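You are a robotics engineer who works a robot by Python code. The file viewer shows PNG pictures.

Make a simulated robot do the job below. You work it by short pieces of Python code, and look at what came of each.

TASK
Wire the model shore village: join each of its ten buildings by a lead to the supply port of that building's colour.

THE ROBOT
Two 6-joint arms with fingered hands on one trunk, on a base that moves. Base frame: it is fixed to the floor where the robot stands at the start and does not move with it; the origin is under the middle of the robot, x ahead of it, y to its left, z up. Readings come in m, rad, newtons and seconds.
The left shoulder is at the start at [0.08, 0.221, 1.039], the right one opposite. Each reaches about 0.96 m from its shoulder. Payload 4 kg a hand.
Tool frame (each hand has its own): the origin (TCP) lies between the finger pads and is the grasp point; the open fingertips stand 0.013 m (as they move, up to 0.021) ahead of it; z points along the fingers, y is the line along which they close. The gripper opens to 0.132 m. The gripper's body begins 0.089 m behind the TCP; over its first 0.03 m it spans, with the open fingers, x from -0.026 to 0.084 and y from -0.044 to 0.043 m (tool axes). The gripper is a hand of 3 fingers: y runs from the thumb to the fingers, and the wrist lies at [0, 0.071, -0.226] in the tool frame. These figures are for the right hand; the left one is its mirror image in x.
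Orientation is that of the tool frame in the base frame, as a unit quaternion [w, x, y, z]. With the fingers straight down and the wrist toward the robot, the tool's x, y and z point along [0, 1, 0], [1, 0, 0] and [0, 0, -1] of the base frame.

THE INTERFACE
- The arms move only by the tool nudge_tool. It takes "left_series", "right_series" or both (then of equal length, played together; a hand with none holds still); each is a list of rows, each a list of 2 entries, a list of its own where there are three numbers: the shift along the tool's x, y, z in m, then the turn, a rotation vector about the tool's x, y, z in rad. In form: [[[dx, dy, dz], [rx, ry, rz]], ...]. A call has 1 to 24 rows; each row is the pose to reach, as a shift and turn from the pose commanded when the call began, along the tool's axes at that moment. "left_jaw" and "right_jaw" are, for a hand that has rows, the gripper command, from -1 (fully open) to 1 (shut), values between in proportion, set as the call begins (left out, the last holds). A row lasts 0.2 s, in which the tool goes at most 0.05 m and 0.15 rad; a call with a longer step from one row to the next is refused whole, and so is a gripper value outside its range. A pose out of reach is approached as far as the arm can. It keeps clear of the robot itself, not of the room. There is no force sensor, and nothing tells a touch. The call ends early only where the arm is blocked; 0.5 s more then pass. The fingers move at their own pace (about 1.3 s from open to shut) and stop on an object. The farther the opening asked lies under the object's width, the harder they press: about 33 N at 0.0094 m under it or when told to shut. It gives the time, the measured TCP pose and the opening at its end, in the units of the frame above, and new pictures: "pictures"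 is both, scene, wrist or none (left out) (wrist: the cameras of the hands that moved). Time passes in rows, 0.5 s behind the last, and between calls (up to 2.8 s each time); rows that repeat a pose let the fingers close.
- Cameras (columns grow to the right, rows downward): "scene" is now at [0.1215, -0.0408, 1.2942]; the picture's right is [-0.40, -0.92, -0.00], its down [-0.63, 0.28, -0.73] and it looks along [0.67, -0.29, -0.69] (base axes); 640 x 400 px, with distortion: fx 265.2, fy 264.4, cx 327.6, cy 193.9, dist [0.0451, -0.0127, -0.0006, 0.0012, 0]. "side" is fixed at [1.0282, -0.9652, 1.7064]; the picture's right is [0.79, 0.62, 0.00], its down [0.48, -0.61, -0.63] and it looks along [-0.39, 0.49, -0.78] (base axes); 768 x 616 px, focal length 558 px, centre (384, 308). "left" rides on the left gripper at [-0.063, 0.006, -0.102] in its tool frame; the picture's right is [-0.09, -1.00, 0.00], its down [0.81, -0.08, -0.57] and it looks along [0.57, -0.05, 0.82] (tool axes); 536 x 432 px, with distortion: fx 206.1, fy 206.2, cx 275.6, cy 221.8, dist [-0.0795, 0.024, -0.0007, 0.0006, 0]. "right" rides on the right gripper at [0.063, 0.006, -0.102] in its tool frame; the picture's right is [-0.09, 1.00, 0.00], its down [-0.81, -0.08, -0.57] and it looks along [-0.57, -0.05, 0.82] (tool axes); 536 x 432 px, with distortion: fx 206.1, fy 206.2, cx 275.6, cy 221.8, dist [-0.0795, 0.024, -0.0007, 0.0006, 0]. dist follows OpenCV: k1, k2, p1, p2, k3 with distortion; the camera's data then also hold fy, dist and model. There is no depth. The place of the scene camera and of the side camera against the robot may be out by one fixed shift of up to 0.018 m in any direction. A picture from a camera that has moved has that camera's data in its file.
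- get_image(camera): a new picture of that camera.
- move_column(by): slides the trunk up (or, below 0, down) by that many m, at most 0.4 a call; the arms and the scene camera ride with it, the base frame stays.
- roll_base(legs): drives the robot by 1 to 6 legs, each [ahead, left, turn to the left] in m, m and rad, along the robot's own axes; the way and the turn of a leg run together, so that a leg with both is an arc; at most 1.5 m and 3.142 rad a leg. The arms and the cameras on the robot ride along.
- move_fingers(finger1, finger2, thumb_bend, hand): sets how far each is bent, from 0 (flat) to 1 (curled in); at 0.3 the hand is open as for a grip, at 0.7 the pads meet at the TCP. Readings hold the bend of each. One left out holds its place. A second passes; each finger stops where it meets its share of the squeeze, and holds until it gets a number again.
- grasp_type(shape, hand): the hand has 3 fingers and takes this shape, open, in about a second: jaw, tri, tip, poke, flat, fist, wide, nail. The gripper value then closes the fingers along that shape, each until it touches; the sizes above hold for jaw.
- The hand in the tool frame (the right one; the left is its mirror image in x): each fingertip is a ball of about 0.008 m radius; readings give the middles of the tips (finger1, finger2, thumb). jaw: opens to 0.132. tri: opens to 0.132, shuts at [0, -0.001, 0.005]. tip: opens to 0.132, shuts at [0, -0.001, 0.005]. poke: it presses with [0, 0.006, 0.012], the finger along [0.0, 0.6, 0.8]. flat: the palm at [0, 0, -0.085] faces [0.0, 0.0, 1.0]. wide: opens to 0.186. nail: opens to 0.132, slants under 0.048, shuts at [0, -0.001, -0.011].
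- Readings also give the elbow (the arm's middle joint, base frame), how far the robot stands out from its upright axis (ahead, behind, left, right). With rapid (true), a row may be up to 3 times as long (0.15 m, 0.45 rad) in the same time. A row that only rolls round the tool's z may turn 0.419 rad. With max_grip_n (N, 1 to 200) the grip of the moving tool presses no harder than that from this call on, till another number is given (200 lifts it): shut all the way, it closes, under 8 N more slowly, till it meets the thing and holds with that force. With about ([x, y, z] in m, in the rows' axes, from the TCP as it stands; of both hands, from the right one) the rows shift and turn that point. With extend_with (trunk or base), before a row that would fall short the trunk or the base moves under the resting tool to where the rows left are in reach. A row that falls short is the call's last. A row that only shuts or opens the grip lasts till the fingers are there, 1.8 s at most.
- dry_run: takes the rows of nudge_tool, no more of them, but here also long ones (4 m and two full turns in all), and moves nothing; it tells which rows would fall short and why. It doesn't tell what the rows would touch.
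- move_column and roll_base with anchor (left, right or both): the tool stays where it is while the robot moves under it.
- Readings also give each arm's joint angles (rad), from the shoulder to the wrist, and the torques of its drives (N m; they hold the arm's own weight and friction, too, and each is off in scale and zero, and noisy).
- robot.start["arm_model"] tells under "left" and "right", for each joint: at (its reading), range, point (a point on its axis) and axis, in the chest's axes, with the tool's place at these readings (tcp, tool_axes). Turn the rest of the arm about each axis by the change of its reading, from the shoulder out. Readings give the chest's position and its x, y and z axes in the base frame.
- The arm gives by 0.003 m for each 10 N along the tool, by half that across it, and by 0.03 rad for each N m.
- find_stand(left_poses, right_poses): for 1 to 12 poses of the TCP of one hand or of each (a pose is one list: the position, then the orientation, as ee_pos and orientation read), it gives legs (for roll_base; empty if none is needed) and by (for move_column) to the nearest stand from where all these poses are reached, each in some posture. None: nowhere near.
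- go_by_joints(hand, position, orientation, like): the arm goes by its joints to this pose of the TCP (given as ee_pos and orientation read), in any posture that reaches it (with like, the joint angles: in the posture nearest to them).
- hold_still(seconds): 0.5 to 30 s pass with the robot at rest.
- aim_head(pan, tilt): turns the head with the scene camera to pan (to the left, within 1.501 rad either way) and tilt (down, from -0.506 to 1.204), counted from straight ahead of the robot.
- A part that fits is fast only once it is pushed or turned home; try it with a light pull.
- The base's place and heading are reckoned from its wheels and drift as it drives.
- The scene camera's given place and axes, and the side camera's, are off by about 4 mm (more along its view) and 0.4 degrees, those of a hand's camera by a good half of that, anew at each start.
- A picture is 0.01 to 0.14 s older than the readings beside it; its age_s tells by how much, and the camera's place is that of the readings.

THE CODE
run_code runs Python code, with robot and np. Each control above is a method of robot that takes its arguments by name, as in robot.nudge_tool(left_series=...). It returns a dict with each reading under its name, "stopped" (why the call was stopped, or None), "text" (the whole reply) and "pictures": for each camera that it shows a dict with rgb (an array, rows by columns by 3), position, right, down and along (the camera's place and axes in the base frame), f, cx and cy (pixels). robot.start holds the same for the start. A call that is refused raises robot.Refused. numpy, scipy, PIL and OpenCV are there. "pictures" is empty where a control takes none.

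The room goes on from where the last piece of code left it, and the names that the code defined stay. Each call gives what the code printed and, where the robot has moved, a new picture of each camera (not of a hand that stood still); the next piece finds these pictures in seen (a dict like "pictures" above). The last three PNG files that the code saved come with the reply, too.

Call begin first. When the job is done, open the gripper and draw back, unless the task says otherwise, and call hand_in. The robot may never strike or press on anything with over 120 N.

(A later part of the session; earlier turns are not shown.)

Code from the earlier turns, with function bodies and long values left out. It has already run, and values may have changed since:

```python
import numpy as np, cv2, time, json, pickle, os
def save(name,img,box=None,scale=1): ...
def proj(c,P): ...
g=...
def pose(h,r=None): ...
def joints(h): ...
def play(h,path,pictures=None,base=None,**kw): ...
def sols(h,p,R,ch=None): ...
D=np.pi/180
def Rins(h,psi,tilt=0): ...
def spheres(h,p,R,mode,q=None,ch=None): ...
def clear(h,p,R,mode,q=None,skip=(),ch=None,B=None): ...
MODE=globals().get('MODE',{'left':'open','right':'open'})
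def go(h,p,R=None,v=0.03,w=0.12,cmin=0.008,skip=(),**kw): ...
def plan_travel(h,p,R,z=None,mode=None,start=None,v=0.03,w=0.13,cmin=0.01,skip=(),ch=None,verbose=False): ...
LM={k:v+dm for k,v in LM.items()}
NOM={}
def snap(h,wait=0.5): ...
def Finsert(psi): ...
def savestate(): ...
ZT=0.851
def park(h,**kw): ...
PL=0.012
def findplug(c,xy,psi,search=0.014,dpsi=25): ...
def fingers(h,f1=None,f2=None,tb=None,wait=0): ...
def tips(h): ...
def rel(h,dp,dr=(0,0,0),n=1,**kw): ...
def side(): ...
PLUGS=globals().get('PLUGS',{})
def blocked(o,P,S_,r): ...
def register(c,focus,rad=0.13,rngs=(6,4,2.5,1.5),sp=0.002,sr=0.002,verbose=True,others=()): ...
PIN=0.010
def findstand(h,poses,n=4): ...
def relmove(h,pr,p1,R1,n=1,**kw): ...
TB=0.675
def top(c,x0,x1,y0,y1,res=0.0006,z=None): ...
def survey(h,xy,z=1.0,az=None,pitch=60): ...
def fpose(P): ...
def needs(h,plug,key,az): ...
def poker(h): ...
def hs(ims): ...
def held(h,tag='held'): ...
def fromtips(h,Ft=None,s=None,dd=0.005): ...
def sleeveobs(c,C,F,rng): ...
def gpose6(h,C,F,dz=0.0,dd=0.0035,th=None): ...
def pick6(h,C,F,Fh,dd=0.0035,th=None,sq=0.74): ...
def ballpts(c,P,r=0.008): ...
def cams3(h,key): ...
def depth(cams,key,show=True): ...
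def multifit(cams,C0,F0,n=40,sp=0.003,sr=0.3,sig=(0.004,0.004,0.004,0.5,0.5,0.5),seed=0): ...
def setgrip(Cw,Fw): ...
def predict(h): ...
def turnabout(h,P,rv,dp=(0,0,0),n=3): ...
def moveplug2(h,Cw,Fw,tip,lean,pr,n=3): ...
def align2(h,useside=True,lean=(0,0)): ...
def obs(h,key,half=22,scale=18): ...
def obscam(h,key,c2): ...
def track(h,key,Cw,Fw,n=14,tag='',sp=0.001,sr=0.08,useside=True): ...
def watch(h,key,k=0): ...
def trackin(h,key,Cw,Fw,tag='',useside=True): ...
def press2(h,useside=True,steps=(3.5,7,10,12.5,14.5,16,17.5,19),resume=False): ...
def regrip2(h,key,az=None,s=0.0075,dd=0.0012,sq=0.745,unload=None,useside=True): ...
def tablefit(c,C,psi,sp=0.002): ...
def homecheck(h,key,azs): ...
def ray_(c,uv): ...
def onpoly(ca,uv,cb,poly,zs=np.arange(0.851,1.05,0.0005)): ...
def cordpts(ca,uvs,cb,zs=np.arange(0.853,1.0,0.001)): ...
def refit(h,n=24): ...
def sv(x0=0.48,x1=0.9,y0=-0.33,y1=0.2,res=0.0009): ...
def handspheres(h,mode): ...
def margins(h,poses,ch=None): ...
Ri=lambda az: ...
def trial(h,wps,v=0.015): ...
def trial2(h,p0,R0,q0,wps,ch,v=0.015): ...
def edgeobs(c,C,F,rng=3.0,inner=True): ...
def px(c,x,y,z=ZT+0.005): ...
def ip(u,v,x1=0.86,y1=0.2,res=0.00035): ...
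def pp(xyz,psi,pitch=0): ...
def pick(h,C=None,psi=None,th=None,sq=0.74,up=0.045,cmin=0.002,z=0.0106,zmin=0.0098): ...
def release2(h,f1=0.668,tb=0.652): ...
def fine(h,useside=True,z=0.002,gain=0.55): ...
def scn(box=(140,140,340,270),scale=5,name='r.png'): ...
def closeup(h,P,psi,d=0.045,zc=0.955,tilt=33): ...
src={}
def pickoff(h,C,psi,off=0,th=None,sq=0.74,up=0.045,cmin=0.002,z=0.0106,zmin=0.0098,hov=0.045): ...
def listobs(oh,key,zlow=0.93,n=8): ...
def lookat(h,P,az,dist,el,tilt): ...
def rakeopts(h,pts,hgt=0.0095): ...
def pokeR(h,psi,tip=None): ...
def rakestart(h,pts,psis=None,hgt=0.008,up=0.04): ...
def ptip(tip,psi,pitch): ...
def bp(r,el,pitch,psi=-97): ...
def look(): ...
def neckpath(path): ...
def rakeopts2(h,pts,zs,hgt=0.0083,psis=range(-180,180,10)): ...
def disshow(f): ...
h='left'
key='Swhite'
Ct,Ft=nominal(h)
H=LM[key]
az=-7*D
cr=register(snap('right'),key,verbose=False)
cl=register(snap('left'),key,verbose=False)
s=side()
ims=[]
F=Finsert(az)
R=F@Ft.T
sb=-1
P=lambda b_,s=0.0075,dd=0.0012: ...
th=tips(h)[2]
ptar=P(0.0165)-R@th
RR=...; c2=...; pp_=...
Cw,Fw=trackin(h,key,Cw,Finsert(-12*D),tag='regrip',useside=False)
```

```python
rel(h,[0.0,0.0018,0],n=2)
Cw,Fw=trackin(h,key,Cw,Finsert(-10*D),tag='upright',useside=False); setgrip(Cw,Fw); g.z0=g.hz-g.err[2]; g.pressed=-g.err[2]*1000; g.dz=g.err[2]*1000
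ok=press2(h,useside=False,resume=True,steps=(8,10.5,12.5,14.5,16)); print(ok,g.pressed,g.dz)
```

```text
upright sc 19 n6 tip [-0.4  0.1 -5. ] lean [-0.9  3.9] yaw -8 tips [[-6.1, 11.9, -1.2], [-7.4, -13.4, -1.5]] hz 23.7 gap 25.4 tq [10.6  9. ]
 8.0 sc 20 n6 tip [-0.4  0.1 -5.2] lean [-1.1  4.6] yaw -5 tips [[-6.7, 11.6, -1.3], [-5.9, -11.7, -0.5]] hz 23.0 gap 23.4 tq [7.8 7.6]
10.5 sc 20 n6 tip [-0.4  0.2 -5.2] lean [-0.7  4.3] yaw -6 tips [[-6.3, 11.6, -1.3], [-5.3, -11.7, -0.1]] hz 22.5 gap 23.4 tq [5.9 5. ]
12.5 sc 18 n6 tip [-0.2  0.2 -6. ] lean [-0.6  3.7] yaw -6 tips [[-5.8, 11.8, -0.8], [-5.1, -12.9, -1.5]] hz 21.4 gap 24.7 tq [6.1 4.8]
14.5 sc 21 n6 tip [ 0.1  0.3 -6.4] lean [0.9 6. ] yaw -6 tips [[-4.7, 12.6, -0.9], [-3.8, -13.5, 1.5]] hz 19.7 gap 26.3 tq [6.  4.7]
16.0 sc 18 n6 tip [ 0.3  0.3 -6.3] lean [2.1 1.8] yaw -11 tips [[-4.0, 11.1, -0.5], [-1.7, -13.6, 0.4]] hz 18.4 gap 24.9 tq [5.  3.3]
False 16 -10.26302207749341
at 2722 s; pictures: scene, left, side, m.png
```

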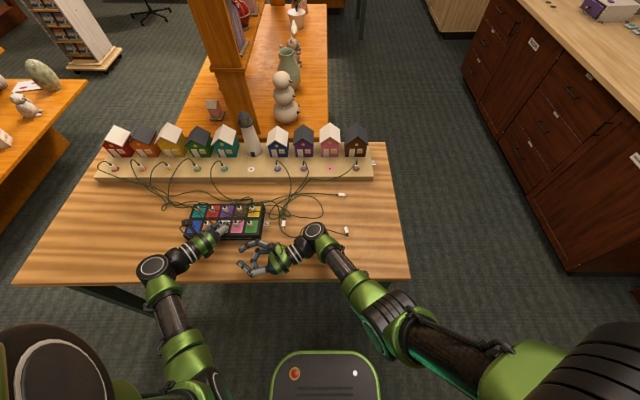

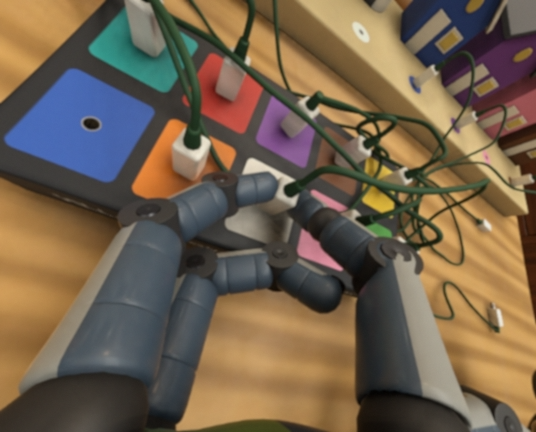

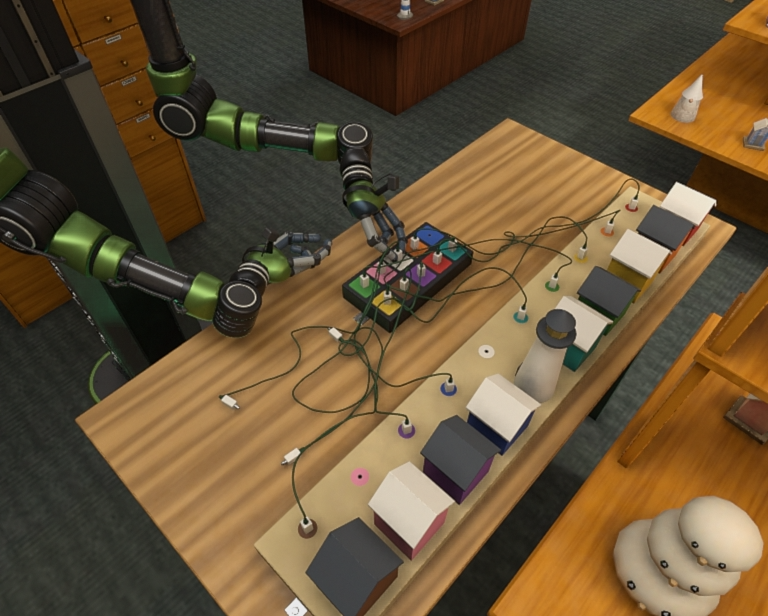

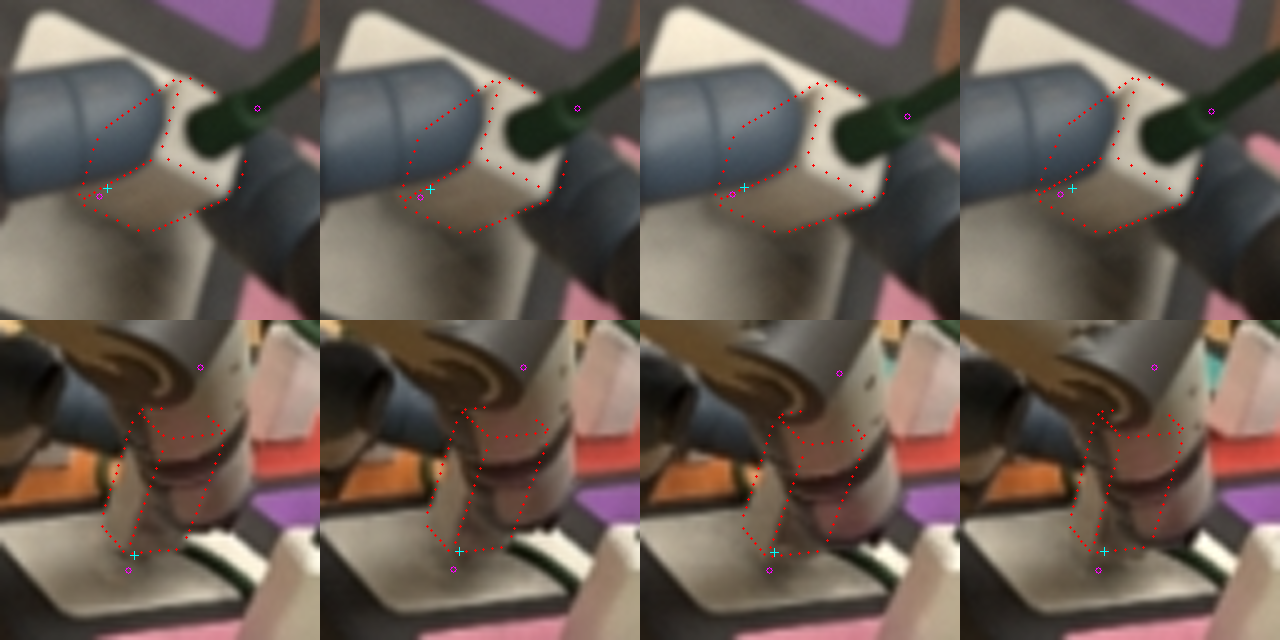

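```python
rel(h,[0,0,0.005],n=2); fingers(h,0.66,None,0.652); tp=tips(h); print('gap',1000*np.linalg.norm(tp[0]-tp[2]),g.r[h+'_bend'])
assert np.linalg.norm(tp[0]-tp[2])>0.029
rel(h,-0.022*F[:,2]+[0,0,0.012],n=4)
c=snap('right'); depth([c],key); depth([c,snap('left')],key)
uv=proj(c,np.array([H]))[0]
save('v1.png',c['rgb'],box=(int(uv[0]-50),int(uv[1]-50),int(uv[0]+50),int(uv[1]+35)),scale=9)
```

```text
gap 34.99999999999999 [0.66, 1.0, 0.65]
Swhite sc 27.9 depth [-7.7, -7.7, -7.7, -7.7, -7.7] sd 0.28 yaw -4 lean [ 3. -2.] dist [0.25] reg [145]
Swhite sc 53.5 depth [-8.0, -8.0, -8.0, -8.0, -8.0] sd 0.14 yaw -5 lean [ 3.1 -2.4] dist [0.25, 0.15] reg [145, 161]
at 2727 s; pictures: scene, left, side, v1.png
```

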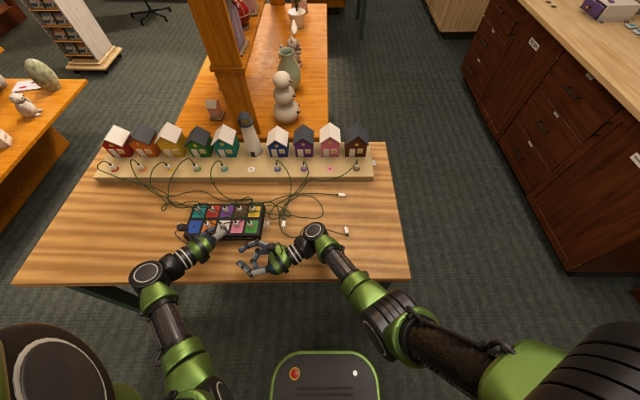

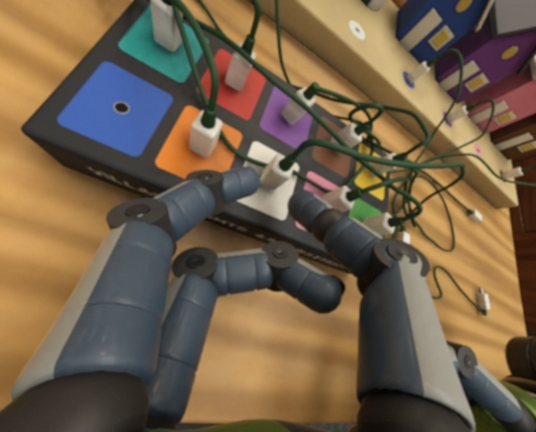

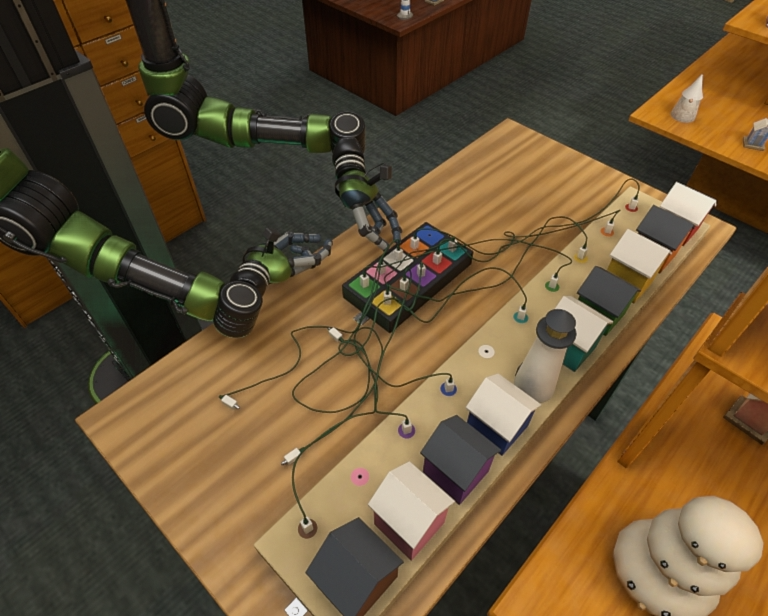

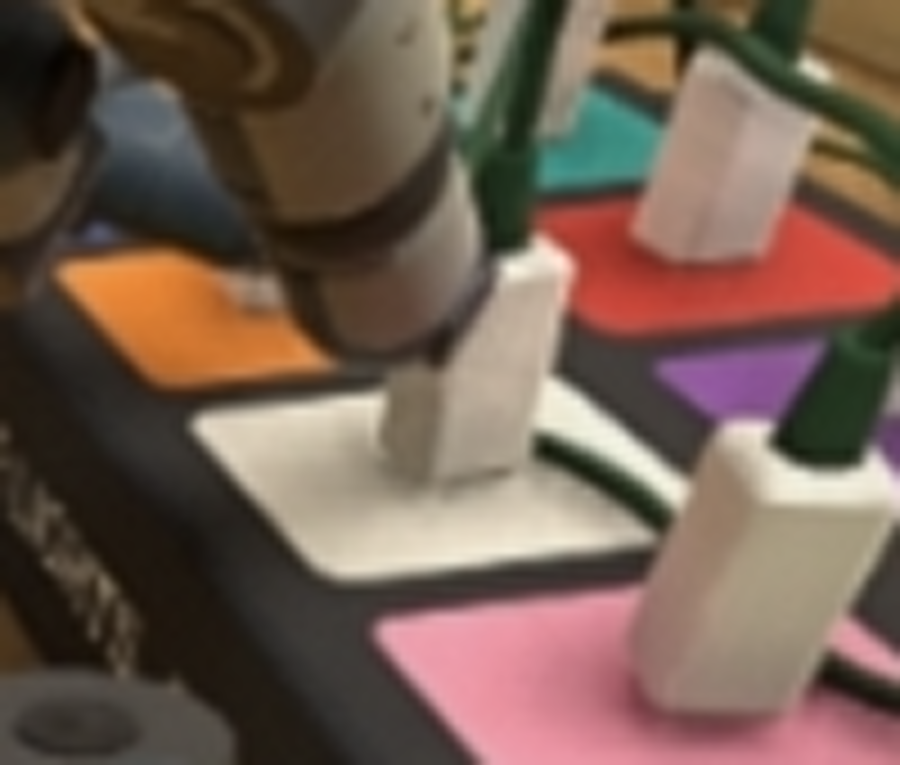

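```python
rel(h,-0.025*F[:,2]+[0,0,0.01],n=4)
c=snap('right'); cl=snap('left')
for k_ in ('Swhite','Spink','Sorange','Sgreen'):
    depth([c],k_); depth([c,cl],k_)
uv=proj(c,np.array([H]))[0]
save('v1.png',c['rgb'],box=(int(uv[0]-50),int(uv[1]-50),int(uv[0]+50),int(uv[1]+55)),scale=9)
```

```text
Swhite sc 35.8 depth [-7.9, -7.9, -7.9, -7.9, -7.9] sd 0.26 yaw -4 lean [ 2.1 -2.5] dist [0.25] reg [148]
Swhite sc 58.8 depth [-8.0, -8.0, -8.0, -8.0, -8.0] sd 0.13 yaw -6 lean [ 2.2 -2.3] dist [0.25, 0.17] reg [148, 205]
Spink sc 39.2 depth [-7.5, -7.6, -7.6, -7.6, -7.5] sd 0.28 yaw -16 lean [-1.9  1.5] dist [0.21] reg [137]
Spink sc 63.8 depth [-7.4, -7.4, -7.4, -7.4, -7.4] sd 0.10 yaw -18 lean [-0.4  2.6] dist [0.21, 0.18] reg [137, 155]
Sorange sc 39.6 depth [-8.1, -8.1, -8.1, -8.0, -8.1] sd 0.24 yaw -10 lean [-1.2 -0.9] dist [0.28] reg [119]
Sorange sc 71.6 depth [-8.2, -8.3, -8.2, -8.2, -8.2] sd 0.15 yaw -13 lean [-1.3 -0.9] dist [0.28, 0.16] reg [119, 168]
Sgreen sc 42.4 depth [-8.0, -8.0, -8.0, -8.0, -8.0] sd 0.30 yaw 69 lean [ 1.2 -2.2] dist [0.19] reg [118]
Sgreen sc 64.9 depth [-8.4, -8.3, -8.3, -8.3, -8.3] sd 0.09 yaw -18 lean [ 2.1 -1.9] dist [0.19, 0.21] reg [118, 106]
at 2729 s; pictures: scene, left, side, v1.png
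```

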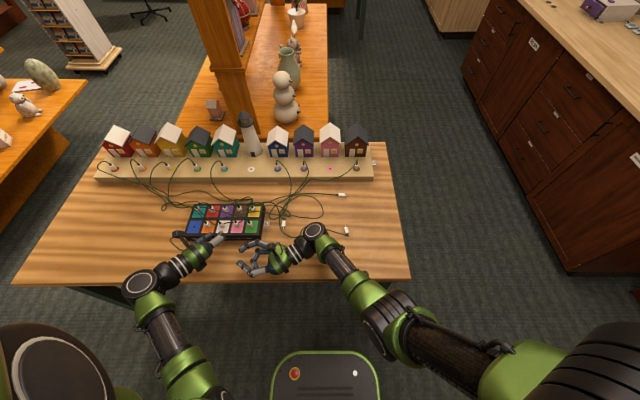

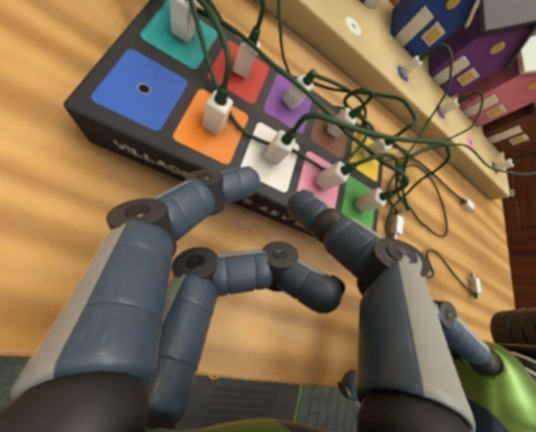

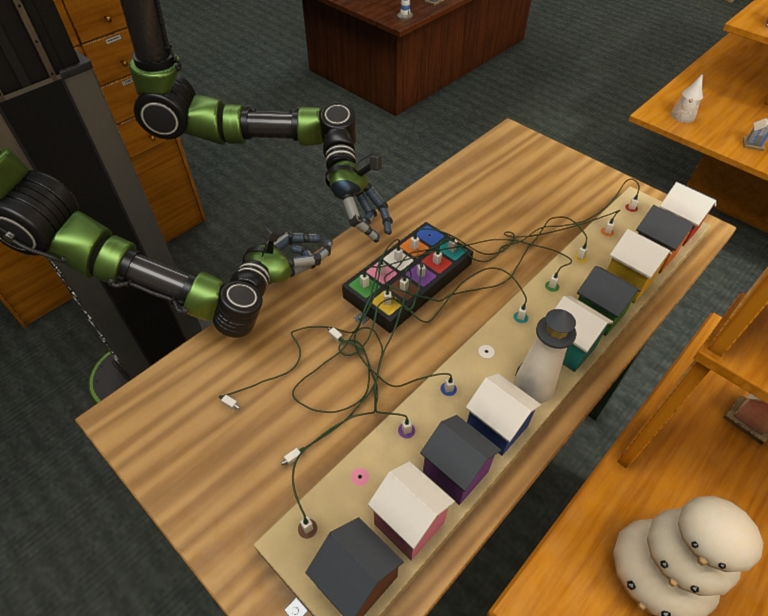

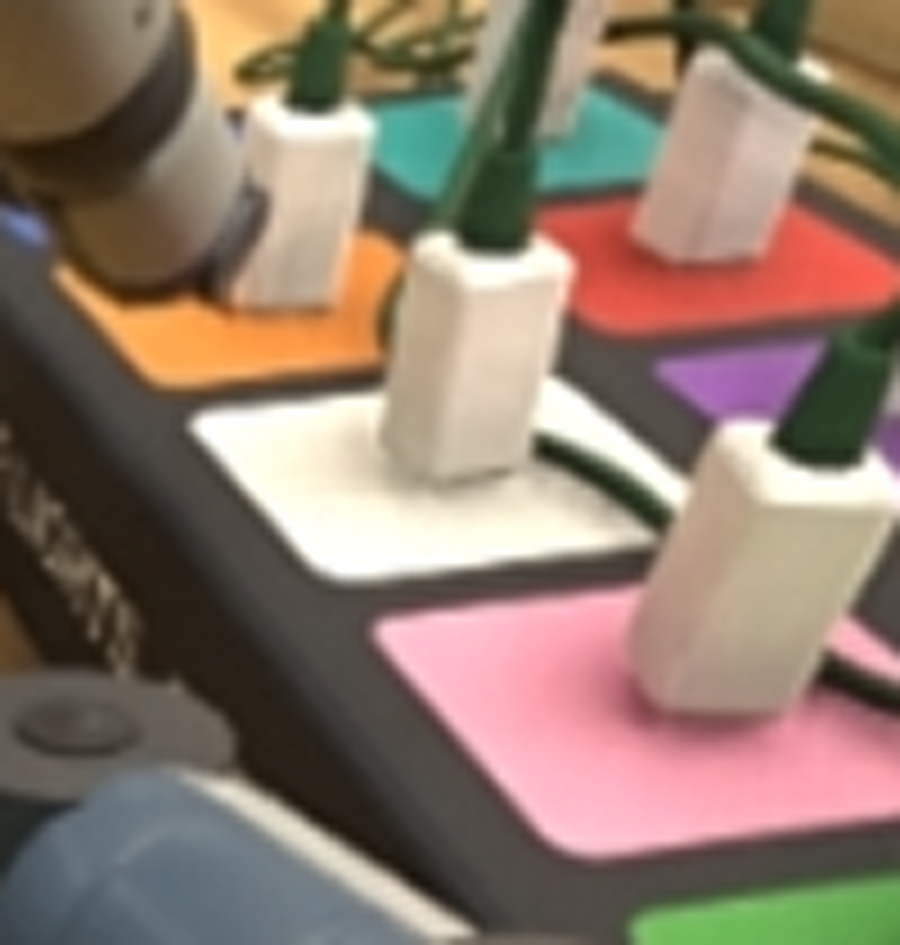

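```python
g.useobs=False
go('left',pose('left')[0]+[-0.03,0.03,0.08],v=0.02); park('left')
mid=(LM['Swhite']+LM['Spink'])/2+[0,0,0.005]
def lookopts(h,P,azs,dists,els,tilts,cm=0.012):
    out=[]
    for az in azs:
        for dist in dists:
            for el in els:
                for t in tilts:
                    d=np.array([np.cos(az*D)*np.cos(el*D),np.sin(az*D)*np.cos(el*D),-np.sin(el*D)])
                    for dy in (-30,0,30):
                        R=Rins(h,(az+dy)*D,t*D); cam=P-d*dist; p=cam-R@NOM[h][0]; dc=(R@NOM[h][1]).T@d
                        if dc[2]<0.3 or abs(dc[0]/dc[2])>0.9 or not(-0.8<dc[1]/dc[2]<0.6): continue
                        so=[(m,q) for m,q in sols(h,p,R) if m>0.06 and q[5]<0]
                        if not so: continue
                        m,q=so[0]; S,r=spheres(h,p,R,MODE[h],q)
                        if blocked(cam,P,S[:21],r[:21])<0.008: continue
                        cl=clear(h,p,R,MODE[h],q)
                        if cl[0]<cm: continue
                        out.append((dist/0.05+el/10,p,R,dict(az=az,dist=dist,el=el,t=t,dy=dy,m=round(m,2),cl=(round(cl[0],3),)+cl[1:],uv=(dc[:2]/dc[2]).round(2))))
    out.sort(key=lambda o:o[0]); return out
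o=lookopts('right',mid,(0,15,30,45),(0.13,0.16,0.19),(8,14,20),(-10,0,10,20))
for x in o[:12]: print(round(x[0],2),x[3])
```

```text
at 2733 s; pictures: scene, left, side
```

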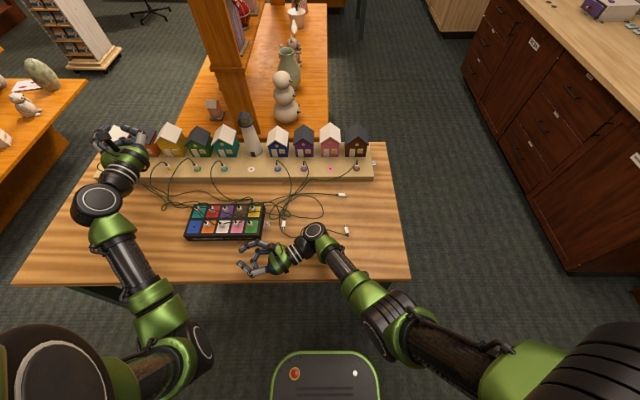

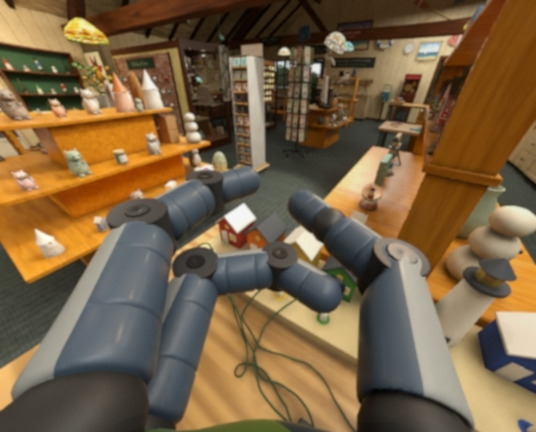

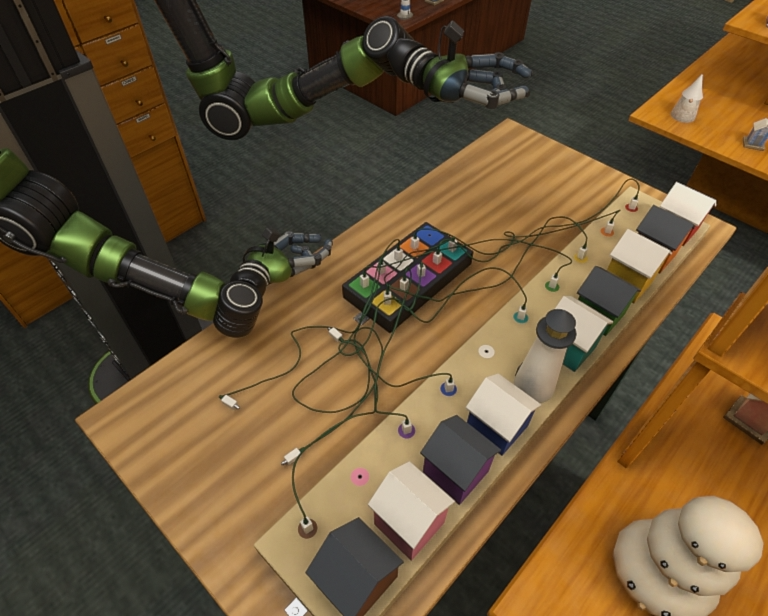

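```python
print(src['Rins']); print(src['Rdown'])
o=lookopts('right',mid,(-10,0,15,30,45),(0.15,0.17,0.2,0.24),(8,14,20,26,32),(-30,-20,-10,0,10,20,30))
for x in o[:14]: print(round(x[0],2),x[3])
```

```text
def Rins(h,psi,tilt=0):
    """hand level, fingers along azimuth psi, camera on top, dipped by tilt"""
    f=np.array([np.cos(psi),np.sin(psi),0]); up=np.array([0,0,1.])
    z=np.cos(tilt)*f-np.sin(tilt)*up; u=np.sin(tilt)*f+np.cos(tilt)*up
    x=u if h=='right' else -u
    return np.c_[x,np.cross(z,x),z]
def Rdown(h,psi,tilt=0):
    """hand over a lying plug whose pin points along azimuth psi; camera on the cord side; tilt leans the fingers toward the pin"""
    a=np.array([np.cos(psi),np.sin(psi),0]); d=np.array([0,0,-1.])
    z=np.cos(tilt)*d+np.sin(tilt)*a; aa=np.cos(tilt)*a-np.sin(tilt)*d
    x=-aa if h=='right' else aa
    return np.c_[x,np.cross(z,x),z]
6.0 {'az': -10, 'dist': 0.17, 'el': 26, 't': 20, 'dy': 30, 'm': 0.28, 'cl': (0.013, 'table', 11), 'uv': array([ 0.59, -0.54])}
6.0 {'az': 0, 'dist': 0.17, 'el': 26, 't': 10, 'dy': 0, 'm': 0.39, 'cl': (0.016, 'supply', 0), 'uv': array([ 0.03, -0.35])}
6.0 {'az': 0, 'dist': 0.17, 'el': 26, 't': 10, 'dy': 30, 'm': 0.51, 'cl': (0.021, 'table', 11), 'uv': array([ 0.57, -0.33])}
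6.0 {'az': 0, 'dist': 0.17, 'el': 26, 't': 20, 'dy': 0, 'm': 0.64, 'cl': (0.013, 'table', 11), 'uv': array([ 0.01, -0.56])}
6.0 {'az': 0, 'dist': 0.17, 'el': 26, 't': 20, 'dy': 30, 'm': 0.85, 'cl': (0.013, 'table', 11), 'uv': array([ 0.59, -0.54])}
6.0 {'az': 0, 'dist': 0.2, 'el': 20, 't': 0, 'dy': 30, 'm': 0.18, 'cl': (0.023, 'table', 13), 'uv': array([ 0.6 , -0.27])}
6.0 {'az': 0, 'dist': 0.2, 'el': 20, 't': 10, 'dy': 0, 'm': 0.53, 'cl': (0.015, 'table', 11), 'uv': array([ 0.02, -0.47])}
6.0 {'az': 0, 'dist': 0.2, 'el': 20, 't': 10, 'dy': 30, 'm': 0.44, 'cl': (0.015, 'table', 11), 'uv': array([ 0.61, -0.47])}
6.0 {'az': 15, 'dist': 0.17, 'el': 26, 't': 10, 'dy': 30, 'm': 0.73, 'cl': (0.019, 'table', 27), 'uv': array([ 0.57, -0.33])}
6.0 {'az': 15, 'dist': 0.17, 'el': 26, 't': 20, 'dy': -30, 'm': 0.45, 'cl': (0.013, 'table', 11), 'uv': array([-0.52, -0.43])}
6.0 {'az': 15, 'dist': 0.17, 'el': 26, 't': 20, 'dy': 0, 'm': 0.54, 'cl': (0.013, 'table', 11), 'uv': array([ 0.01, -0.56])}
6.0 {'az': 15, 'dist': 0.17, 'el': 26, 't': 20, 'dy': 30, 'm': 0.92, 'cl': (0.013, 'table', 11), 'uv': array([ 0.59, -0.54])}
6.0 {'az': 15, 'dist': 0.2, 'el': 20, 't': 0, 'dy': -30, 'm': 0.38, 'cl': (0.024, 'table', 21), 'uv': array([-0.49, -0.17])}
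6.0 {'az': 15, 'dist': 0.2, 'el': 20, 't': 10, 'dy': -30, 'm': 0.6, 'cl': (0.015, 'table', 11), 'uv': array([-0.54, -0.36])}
at 2733 s; pictures: none, as the robot has not moved
```

```python
cs=[]
for i in (6,1):
    path,k=plan_travel('right',o[i][1],o[i][2],cmin=0.01); print(k if path is None else k['c']); play('right',path); cs.append(snap('right'))
for k_ in ('Sorange','Swhite','Spink','Sgreen'):
    for c in cs: depth([c],k_)
    depth(cs,k_)
c=cs[0]; uv=proj(c,np.array([mid]))[0]
save('v1.png',c['rgb'],box=(int(uv[0]-95),int(uv[1]-45),int(uv[0]+95),int(uv[1]+25)),scale=8)
c=cs[1]; uv=proj(c,np.array([mid]))[0]
save('v2.png',c['rgb'],box=(int(uv[0]-110),int(uv[1]-55),int(uv[0]+110),int(uv[1]+30)),scale=7)
```

```text
[{'m': -8, 'c': (0.024205409890014972, 'table', 11), 'a': 0.1216560769300919, 'q': array([-1.1098,  0.2154,  0.    ,  0.9436,  0.1421,  0.2856,  1.5513])}, {'m': 0.301, 'c': (0.0149, 'table', 11), 'a': -0.032, 'q': array([-1.2166,  0.4268,  0.    ,  0.5968, -2.3349, -0.5571, -2.1295])}, {'m': 0.436, 'c': (-0.04, 'table', 25), 'a': 0.068, 'q': array([-1.2166,  0.4268,  0.    ,  0.5968, -2.3349, -0.5571, -2.1295])}, {'m': -8, 'c': (0.06573908150614266, 'table', 27), 'a': 0.07739082801105512, 'q': array([-1.1101,  0.1099,  0.    ,  1.3631,  2.2276,  0.0508, -0.5405])}, {'m': -0.007, 'c': (0.0149, 'table', 11), 'a': -0.045, 'q': array([-1.2166,  0.4268,  0.    ,  0.5968, -2.3349, -0.5571, -2.1295])}, {'m': 0.027, 'c': (-0.013, 'table', 19), 'a': -0.005, 'q': array([-1.2166,  0.4268,  0.    ,  0.5968, -2.3349, -0.5571, -2.1295])}, {'m': -8, 'c': (0.0701815048231632, 'Sgreen', 4), 'a': 0.05864435553355718, 'q': array([-1.1103,  0.0913,  0.    ,  1.5325, -0.2197, -0.1862,  1.9038])}, {'m': -8, 'c': (0.0701815048231632, 'Sgreen', 4), 'a': -0.0620806297564859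, 'q': array([-1.2169,  0.2553,  0.    ,  1.1466, -1.6399, -0.393 , -2.9006])}, {'m': -8, 'c': (-0.005226788519405272, 'table', 14), 'a': -0.02533896599270441, 'q': array([-1.2169,  0.2553,  0.    ,  1.1466, -1.6399, -0.393 , -2.9006])}, {'m': -8, 'c': (0.06980502125464415, 'Sgreen', 4), 'a': -0.02788191047025637, 'q': array([-1.217 ,  0.2369,  0.    ,  1.245 , -1.4472, -0.3953, -3.1092])}, {'m': -8, 'c': (0.06980502125464415, 'Sgreen', 4), 'a': -0.03374806364651545, 'q': array([-1.217 ,  0.2369,  0.    ,  1.245 , -1.4472, -0.3953, -3.1092])}, {'m': -8, 'c': (0.029270056606430228, 'Sgreen', 0), 'a': -0.02788191047025637, 'q': array([-1.217 ,  0.2369,  0.    ,  1.245 , -1.4472, -0.3953, -3.1092])}, {'m': -8, 'c': (0.07009040487858753, 'Sgreen', 4), 'a': -0.027874650922926444, 'q': array([-1.217 ,  0.2359,  0.    ,  1.2516, -1.4341, -0.396 , -3.1233])}, {'m': -8, 'c': (0.07009040487858753, 'Sgreen', 4), 'a': -0.027874650922926444, 'q': array([-1.217 ,  0.2359,  0.    ,  1.2516, -1.4341, -0.396 , -3.1233])}, {'m': -8, 'c': (0.07009040487858753, 'Sgreen', 4), 'a': -0.027874650922926444, 'q': array([-1.217 ,  0.2359,  0.    ,  1.2516, -1.4341, -0.396 , -3.1233])}]
Traceback (most recent call last):
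  File "code410", line 3, in <module>
    path,k=plan_travel('right',o[i][1],o[i][2],cmin=0.01); print(k if path is None else k['c']); play('right',path); cs.append(snap('right'))
                                                                                                 ~~~~^^^^^^^^^^^^^^
TypeError: object of type 'NoneType' has no len()
at 2733 s; pictures: none, as the robot has not moved
```

```python
def golook(h,o,cmin=0.01,nmax=25,skipn=0):
    for x in o[:nmax]:
        q=[q for m,q in sols(h,x[1],x[2]) if q[5]<0][0]
        if np.abs(q-joints(h)).max()>2.6: continue
        path,k=plan_travel(h,x[1],x[2],cmin=cmin)
        if path is None: continue
        if skipn: skipn-=1; continue
        print(x[3]); play(h,path); return snap(h)
cs=[golook('right',[x for x in o if x[3]['el']<=20])]
cs.append(golook('right',[x for x in o if x[3]['dist']<=0.17]))
for k_ in ('Sorange','Swhite','Spink','Sgreen'):
    for c in cs: depth([c],k_)
    depth(cs,k_)
c=cs[0]; uv=proj(c,np.array([mid]))[0]
save('v1.png',c['rgb'],box=(int(uv[0]-95),int(uv[1]-45),int(uv[0]+95),int(uv[1]+35)),scale=8)
c=cs[1]; uv=proj(c,np.array([mid]))[0]
save('v2.png',c['rgb'],box=(int(uv[0]-110),int(uv[1]-55),int(uv[0]+110),int(uv[1]+40)),scale=7)
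```

```text
{'az': 0, 'dist': 0.2, 'el': 20, 't': 0, 'dy': 30, 'm': 0.18, 'cl': (0.023, 'table', 13), 'uv': array([ 0.6 , -0.27])}
{'az': -10, 'dist': 0.17, 'el': 26, 't': 20, 'dy': 30, 'm': 0.28, 'cl': (0.013, 'table', 11), 'uv': array([ 0.59, -0.54])}
Sorange sc 46.3 depth [-8.2, -8.2, -8.2, -8.2, -8.2] sd 0.19 yaw -13 lean [-0.3 -1.9] dist [0.22] reg [131]
Sorange sc 43.5 depth [-8.5, -8.5, -8.6, -8.6, -8.6] sd 0.22 yaw -14 lean [-0.1 -1.2] dist [0.18] reg [168]
Sorange sc 86.3 depth [-8.5, -8.5, -8.5, -8.5, -8.5] sd 0.17 yaw -15 lean [-0.6 -1.5] dist [0.22, 0.18] reg [131, 168]
Swhite sc 41.9 depth [-8.5, -8.4, -8.4, -8.5, -8.4] sd 0.20 yaw -8 lean [-0.9 -3.6] dist [0.2] reg [159]
Swhite sc 37.8 depth [-8.7, -8.7, -8.7, -8.7, -8.7] sd 0.24 yaw -11 lean [ 0.7 -3. ] dist [0.17] reg [194]
Swhite sc 74.8 depth [-8.3, -8.3, -8.3, -8.3, -8.3] sd 0.16 yaw -10 lean [ 0.9 -3.1] dist [0.2, 0.17] reg [159, 194]
Spink sc 41.6 depth [-7.2, -6.9, -7.2, -6.8, -6.9] sd 0.17 yaw -25 lean [-2.9  2.8] dist [0.2] reg [119]
Spink sc 40.4 depth [-7.1, -7.1, -7.1, -7.1, -7.1] sd 0.23 yaw -27 lean [-2.2  3.1] dist [0.17] reg [148]
Spink sc 77.4 depth [-7.1, -7.1, -7.1, -7.1, -7.1] sd 0.11 yaw -26 lean [-2.7  3. ] dist [0.2, 0.17] reg [119, 148]
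Sgreen sc 23.2 depth [-7.9, -7.9, -7.9, -7.9, -8.0] sd 0.20 yaw -28 lean [-0.9 -2.5] dist [0.2] reg [91]
Sgreen sc 15.0 depth [-8.1, -8.1, -8.1, -8.0, -8.0] sd 0.24 yaw -14 lean [-3.4 -0.5] dist [0.19] reg [109]
Sgreen sc 36.3 depth [-8.1, -8.1, -8.1, -8.1, -8.0] sd 0.18 yaw -22 lean [-2.  -1.2] dist [0.2, 0.19] reg [91, 109]
at 2738 s; pictures: scene, right, side, v1.png, v2.png
```

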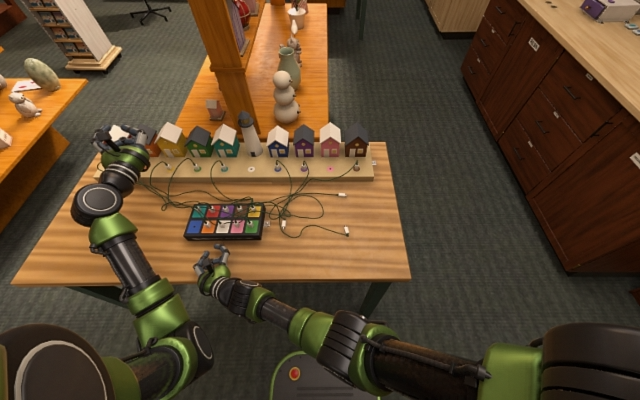

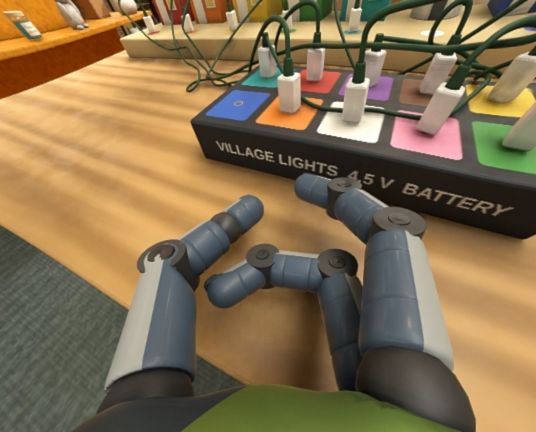

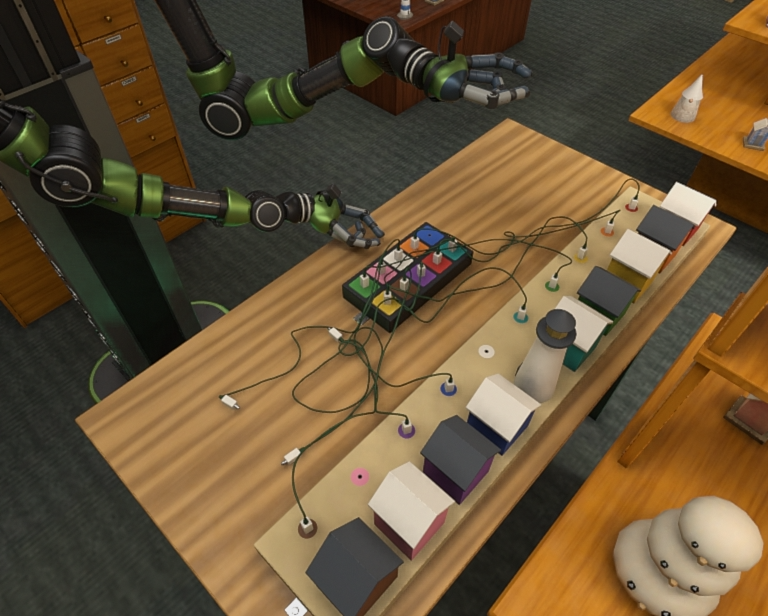

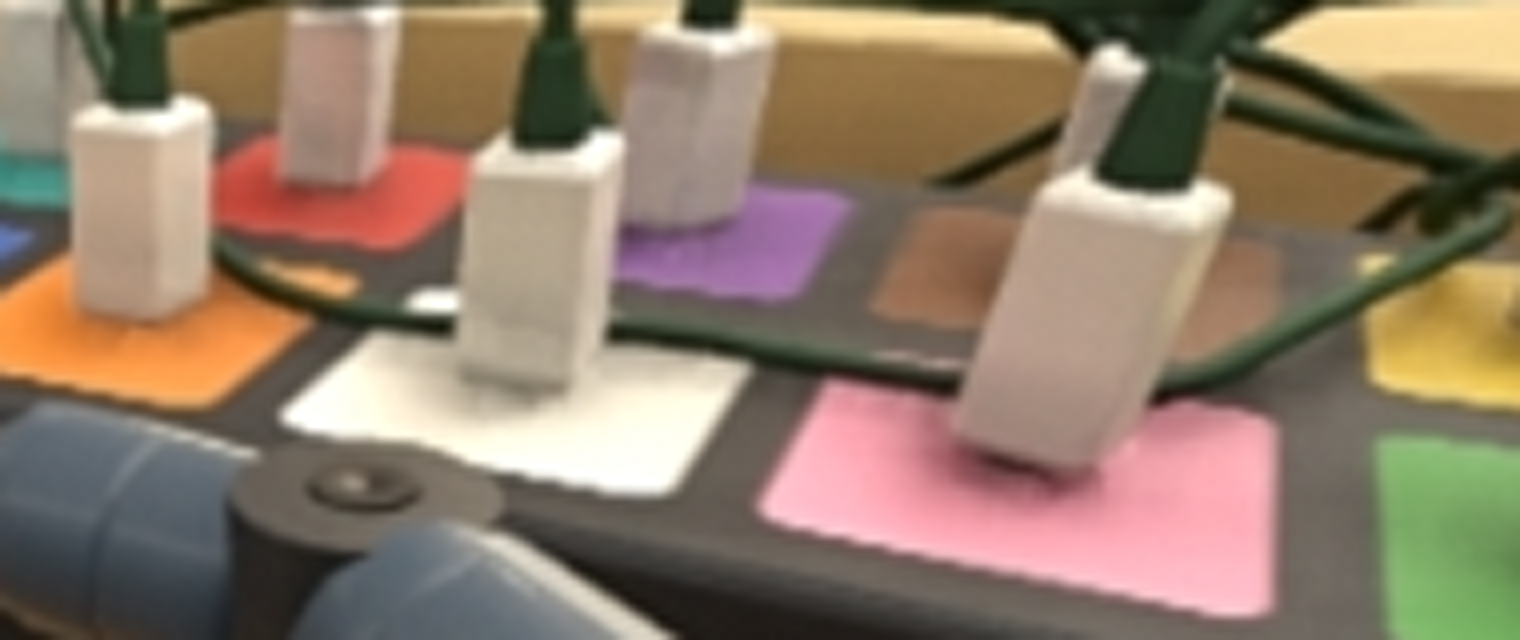

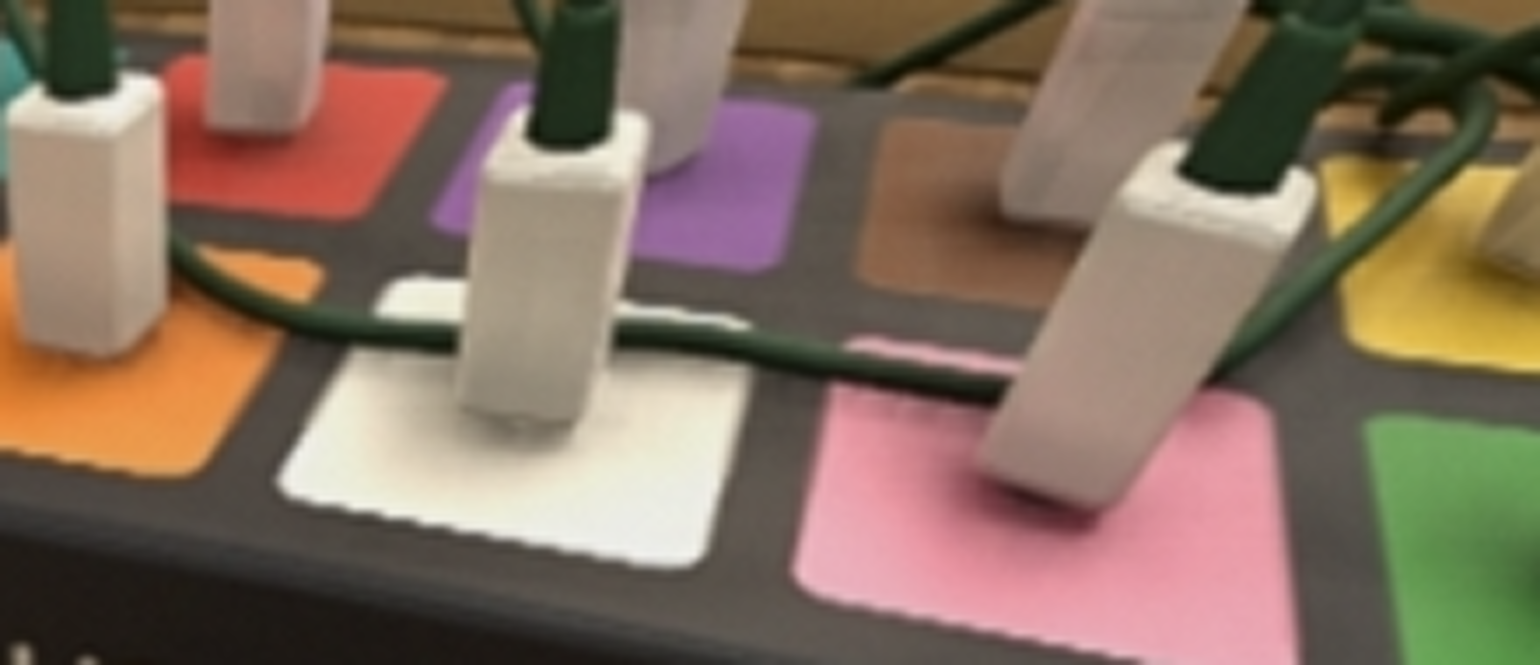

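```python
savestate()
go('right',pose('right')[0]+[-0.02,-0.02,0.10],v=0.02)
c1=survey('right',(0.60,-0.62),1.10); 
save('v1.png',top(c1,0.46,0.86,-0.92,-0.42,0.0005,ZT+0.002))
c2=survey('right',(0.62,-0.76),1.08)
save('v2.png',top(c2,0.46,0.86,-0.92,-0.42,0.0005,ZT+0.002))
```

```text
at 2745 s; pictures: scene, right, side, v1.png, v2.png
```

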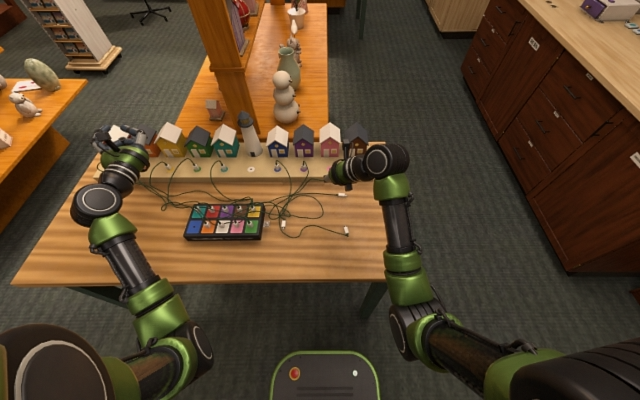

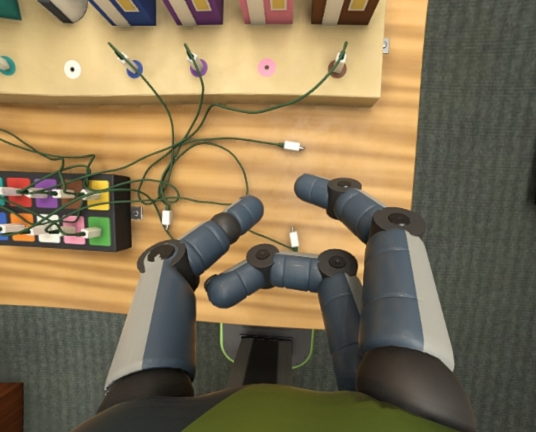

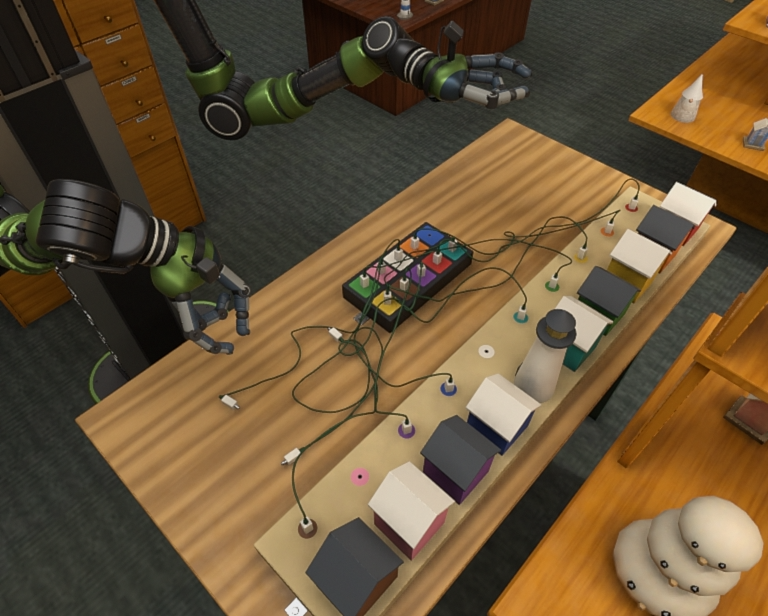

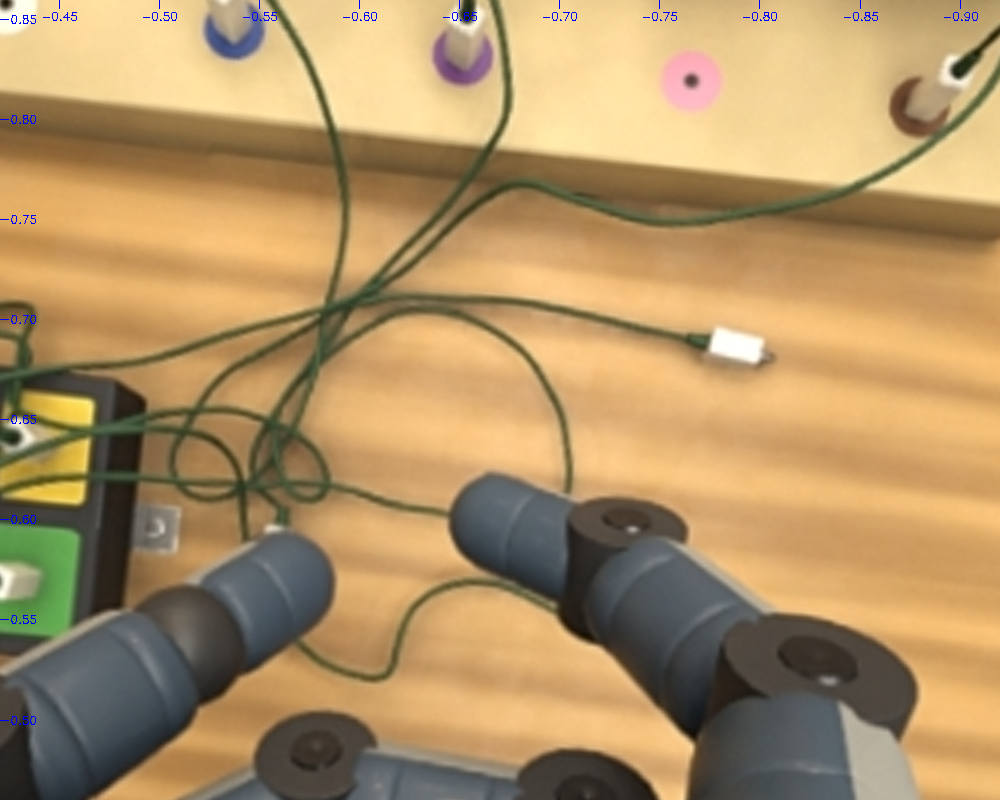

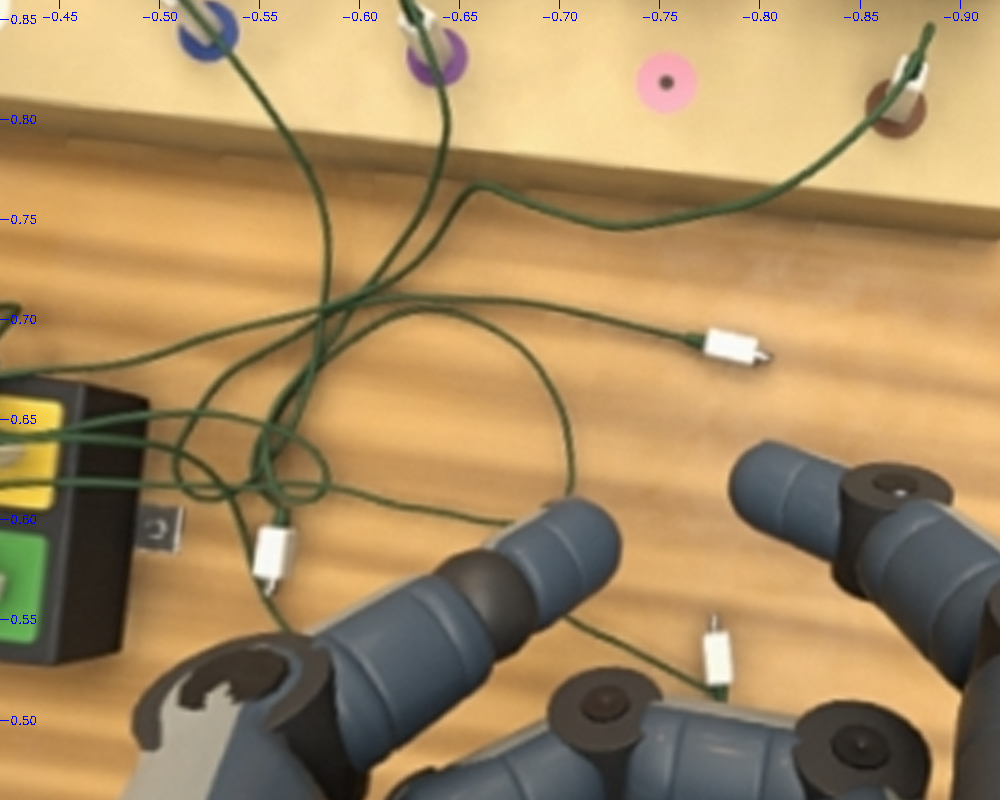

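```python
c3=survey('right',(0.50,-0.72),1.06)
r_=findplug(c3,(0.532,-0.779),4*D,0.02,20); PLUGS['Bb']=r_[:2]; print(r_[0],r_[1]/D,r_[3]['score'])
r_=findplug(c3,(0.582,-0.556),170*D,0.02,30); PLUGS['Ab']=r_[:2]; print(r_[0],r_[1]/D,r_[3]['score'])
r_=findplug(c2,(0.686,-0.785),-100*D,0.02,30); PLUGS['E1']=r_[:2]; print(r_[0],r_[1]/D,r_[3]['score'])
save('v1.png',top(c3,0.44,0.80,-0.88,-0.40,0.0004,ZT+0.002))
for hh in ('right','left'):
    for az in (-20,0,20,40):
        print(hh,az,findstand(hh,needs(hh,'Bb','Hwhite',az),2))
```

```text
[ 0.5324 -0.7787  0.857 ] 2.987316729588291 151.156494140625
[ 0.584  -0.5605  0.857 ] 170.495823637302 154.00460815429688
[ 0.6845 -0.7848  0.857 ] -103.19499594857737 146.76478576660156
right -20 [(-0.232, 0.4, array([0.069, 0.24 , 0.   ]), 1.46), (-0.228, 0.34, array([0.069, 0.19 , 0.   ]), 1.46)]
right 0 [(-0.247, 0.38, array([0.069, 0.14 , 0.   ]), 1.46), (-0.24, 0.39, array([0.069, 0.19 , 0.   ]), 1.46)]
right 20 [(-0.24, 0.39, array([0.069, 0.19 , 0.   ]), 1.46), (-0.232, 0.4, array([0.069, 0.24 , 0.   ]), 1.46)]
right 40 [(-0.169, 0.34, array([ 0.029,  0.34 , -0.12 ]), 1.34), (-0.136, 0.31, array([ 0.069,  0.34 , -0.08 ]), 1.38)]
left -20 []
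left 0 []
left 20 []
left 40 [(0.02, 0.11, array([ 0.07, -0.31, -0.  ]), 1.46), (0.045, 0.12, array([ 0.07, -0.36, -0.04]), 1.42)]
at 2748 s; pictures: scene, right, side, v1.png
```

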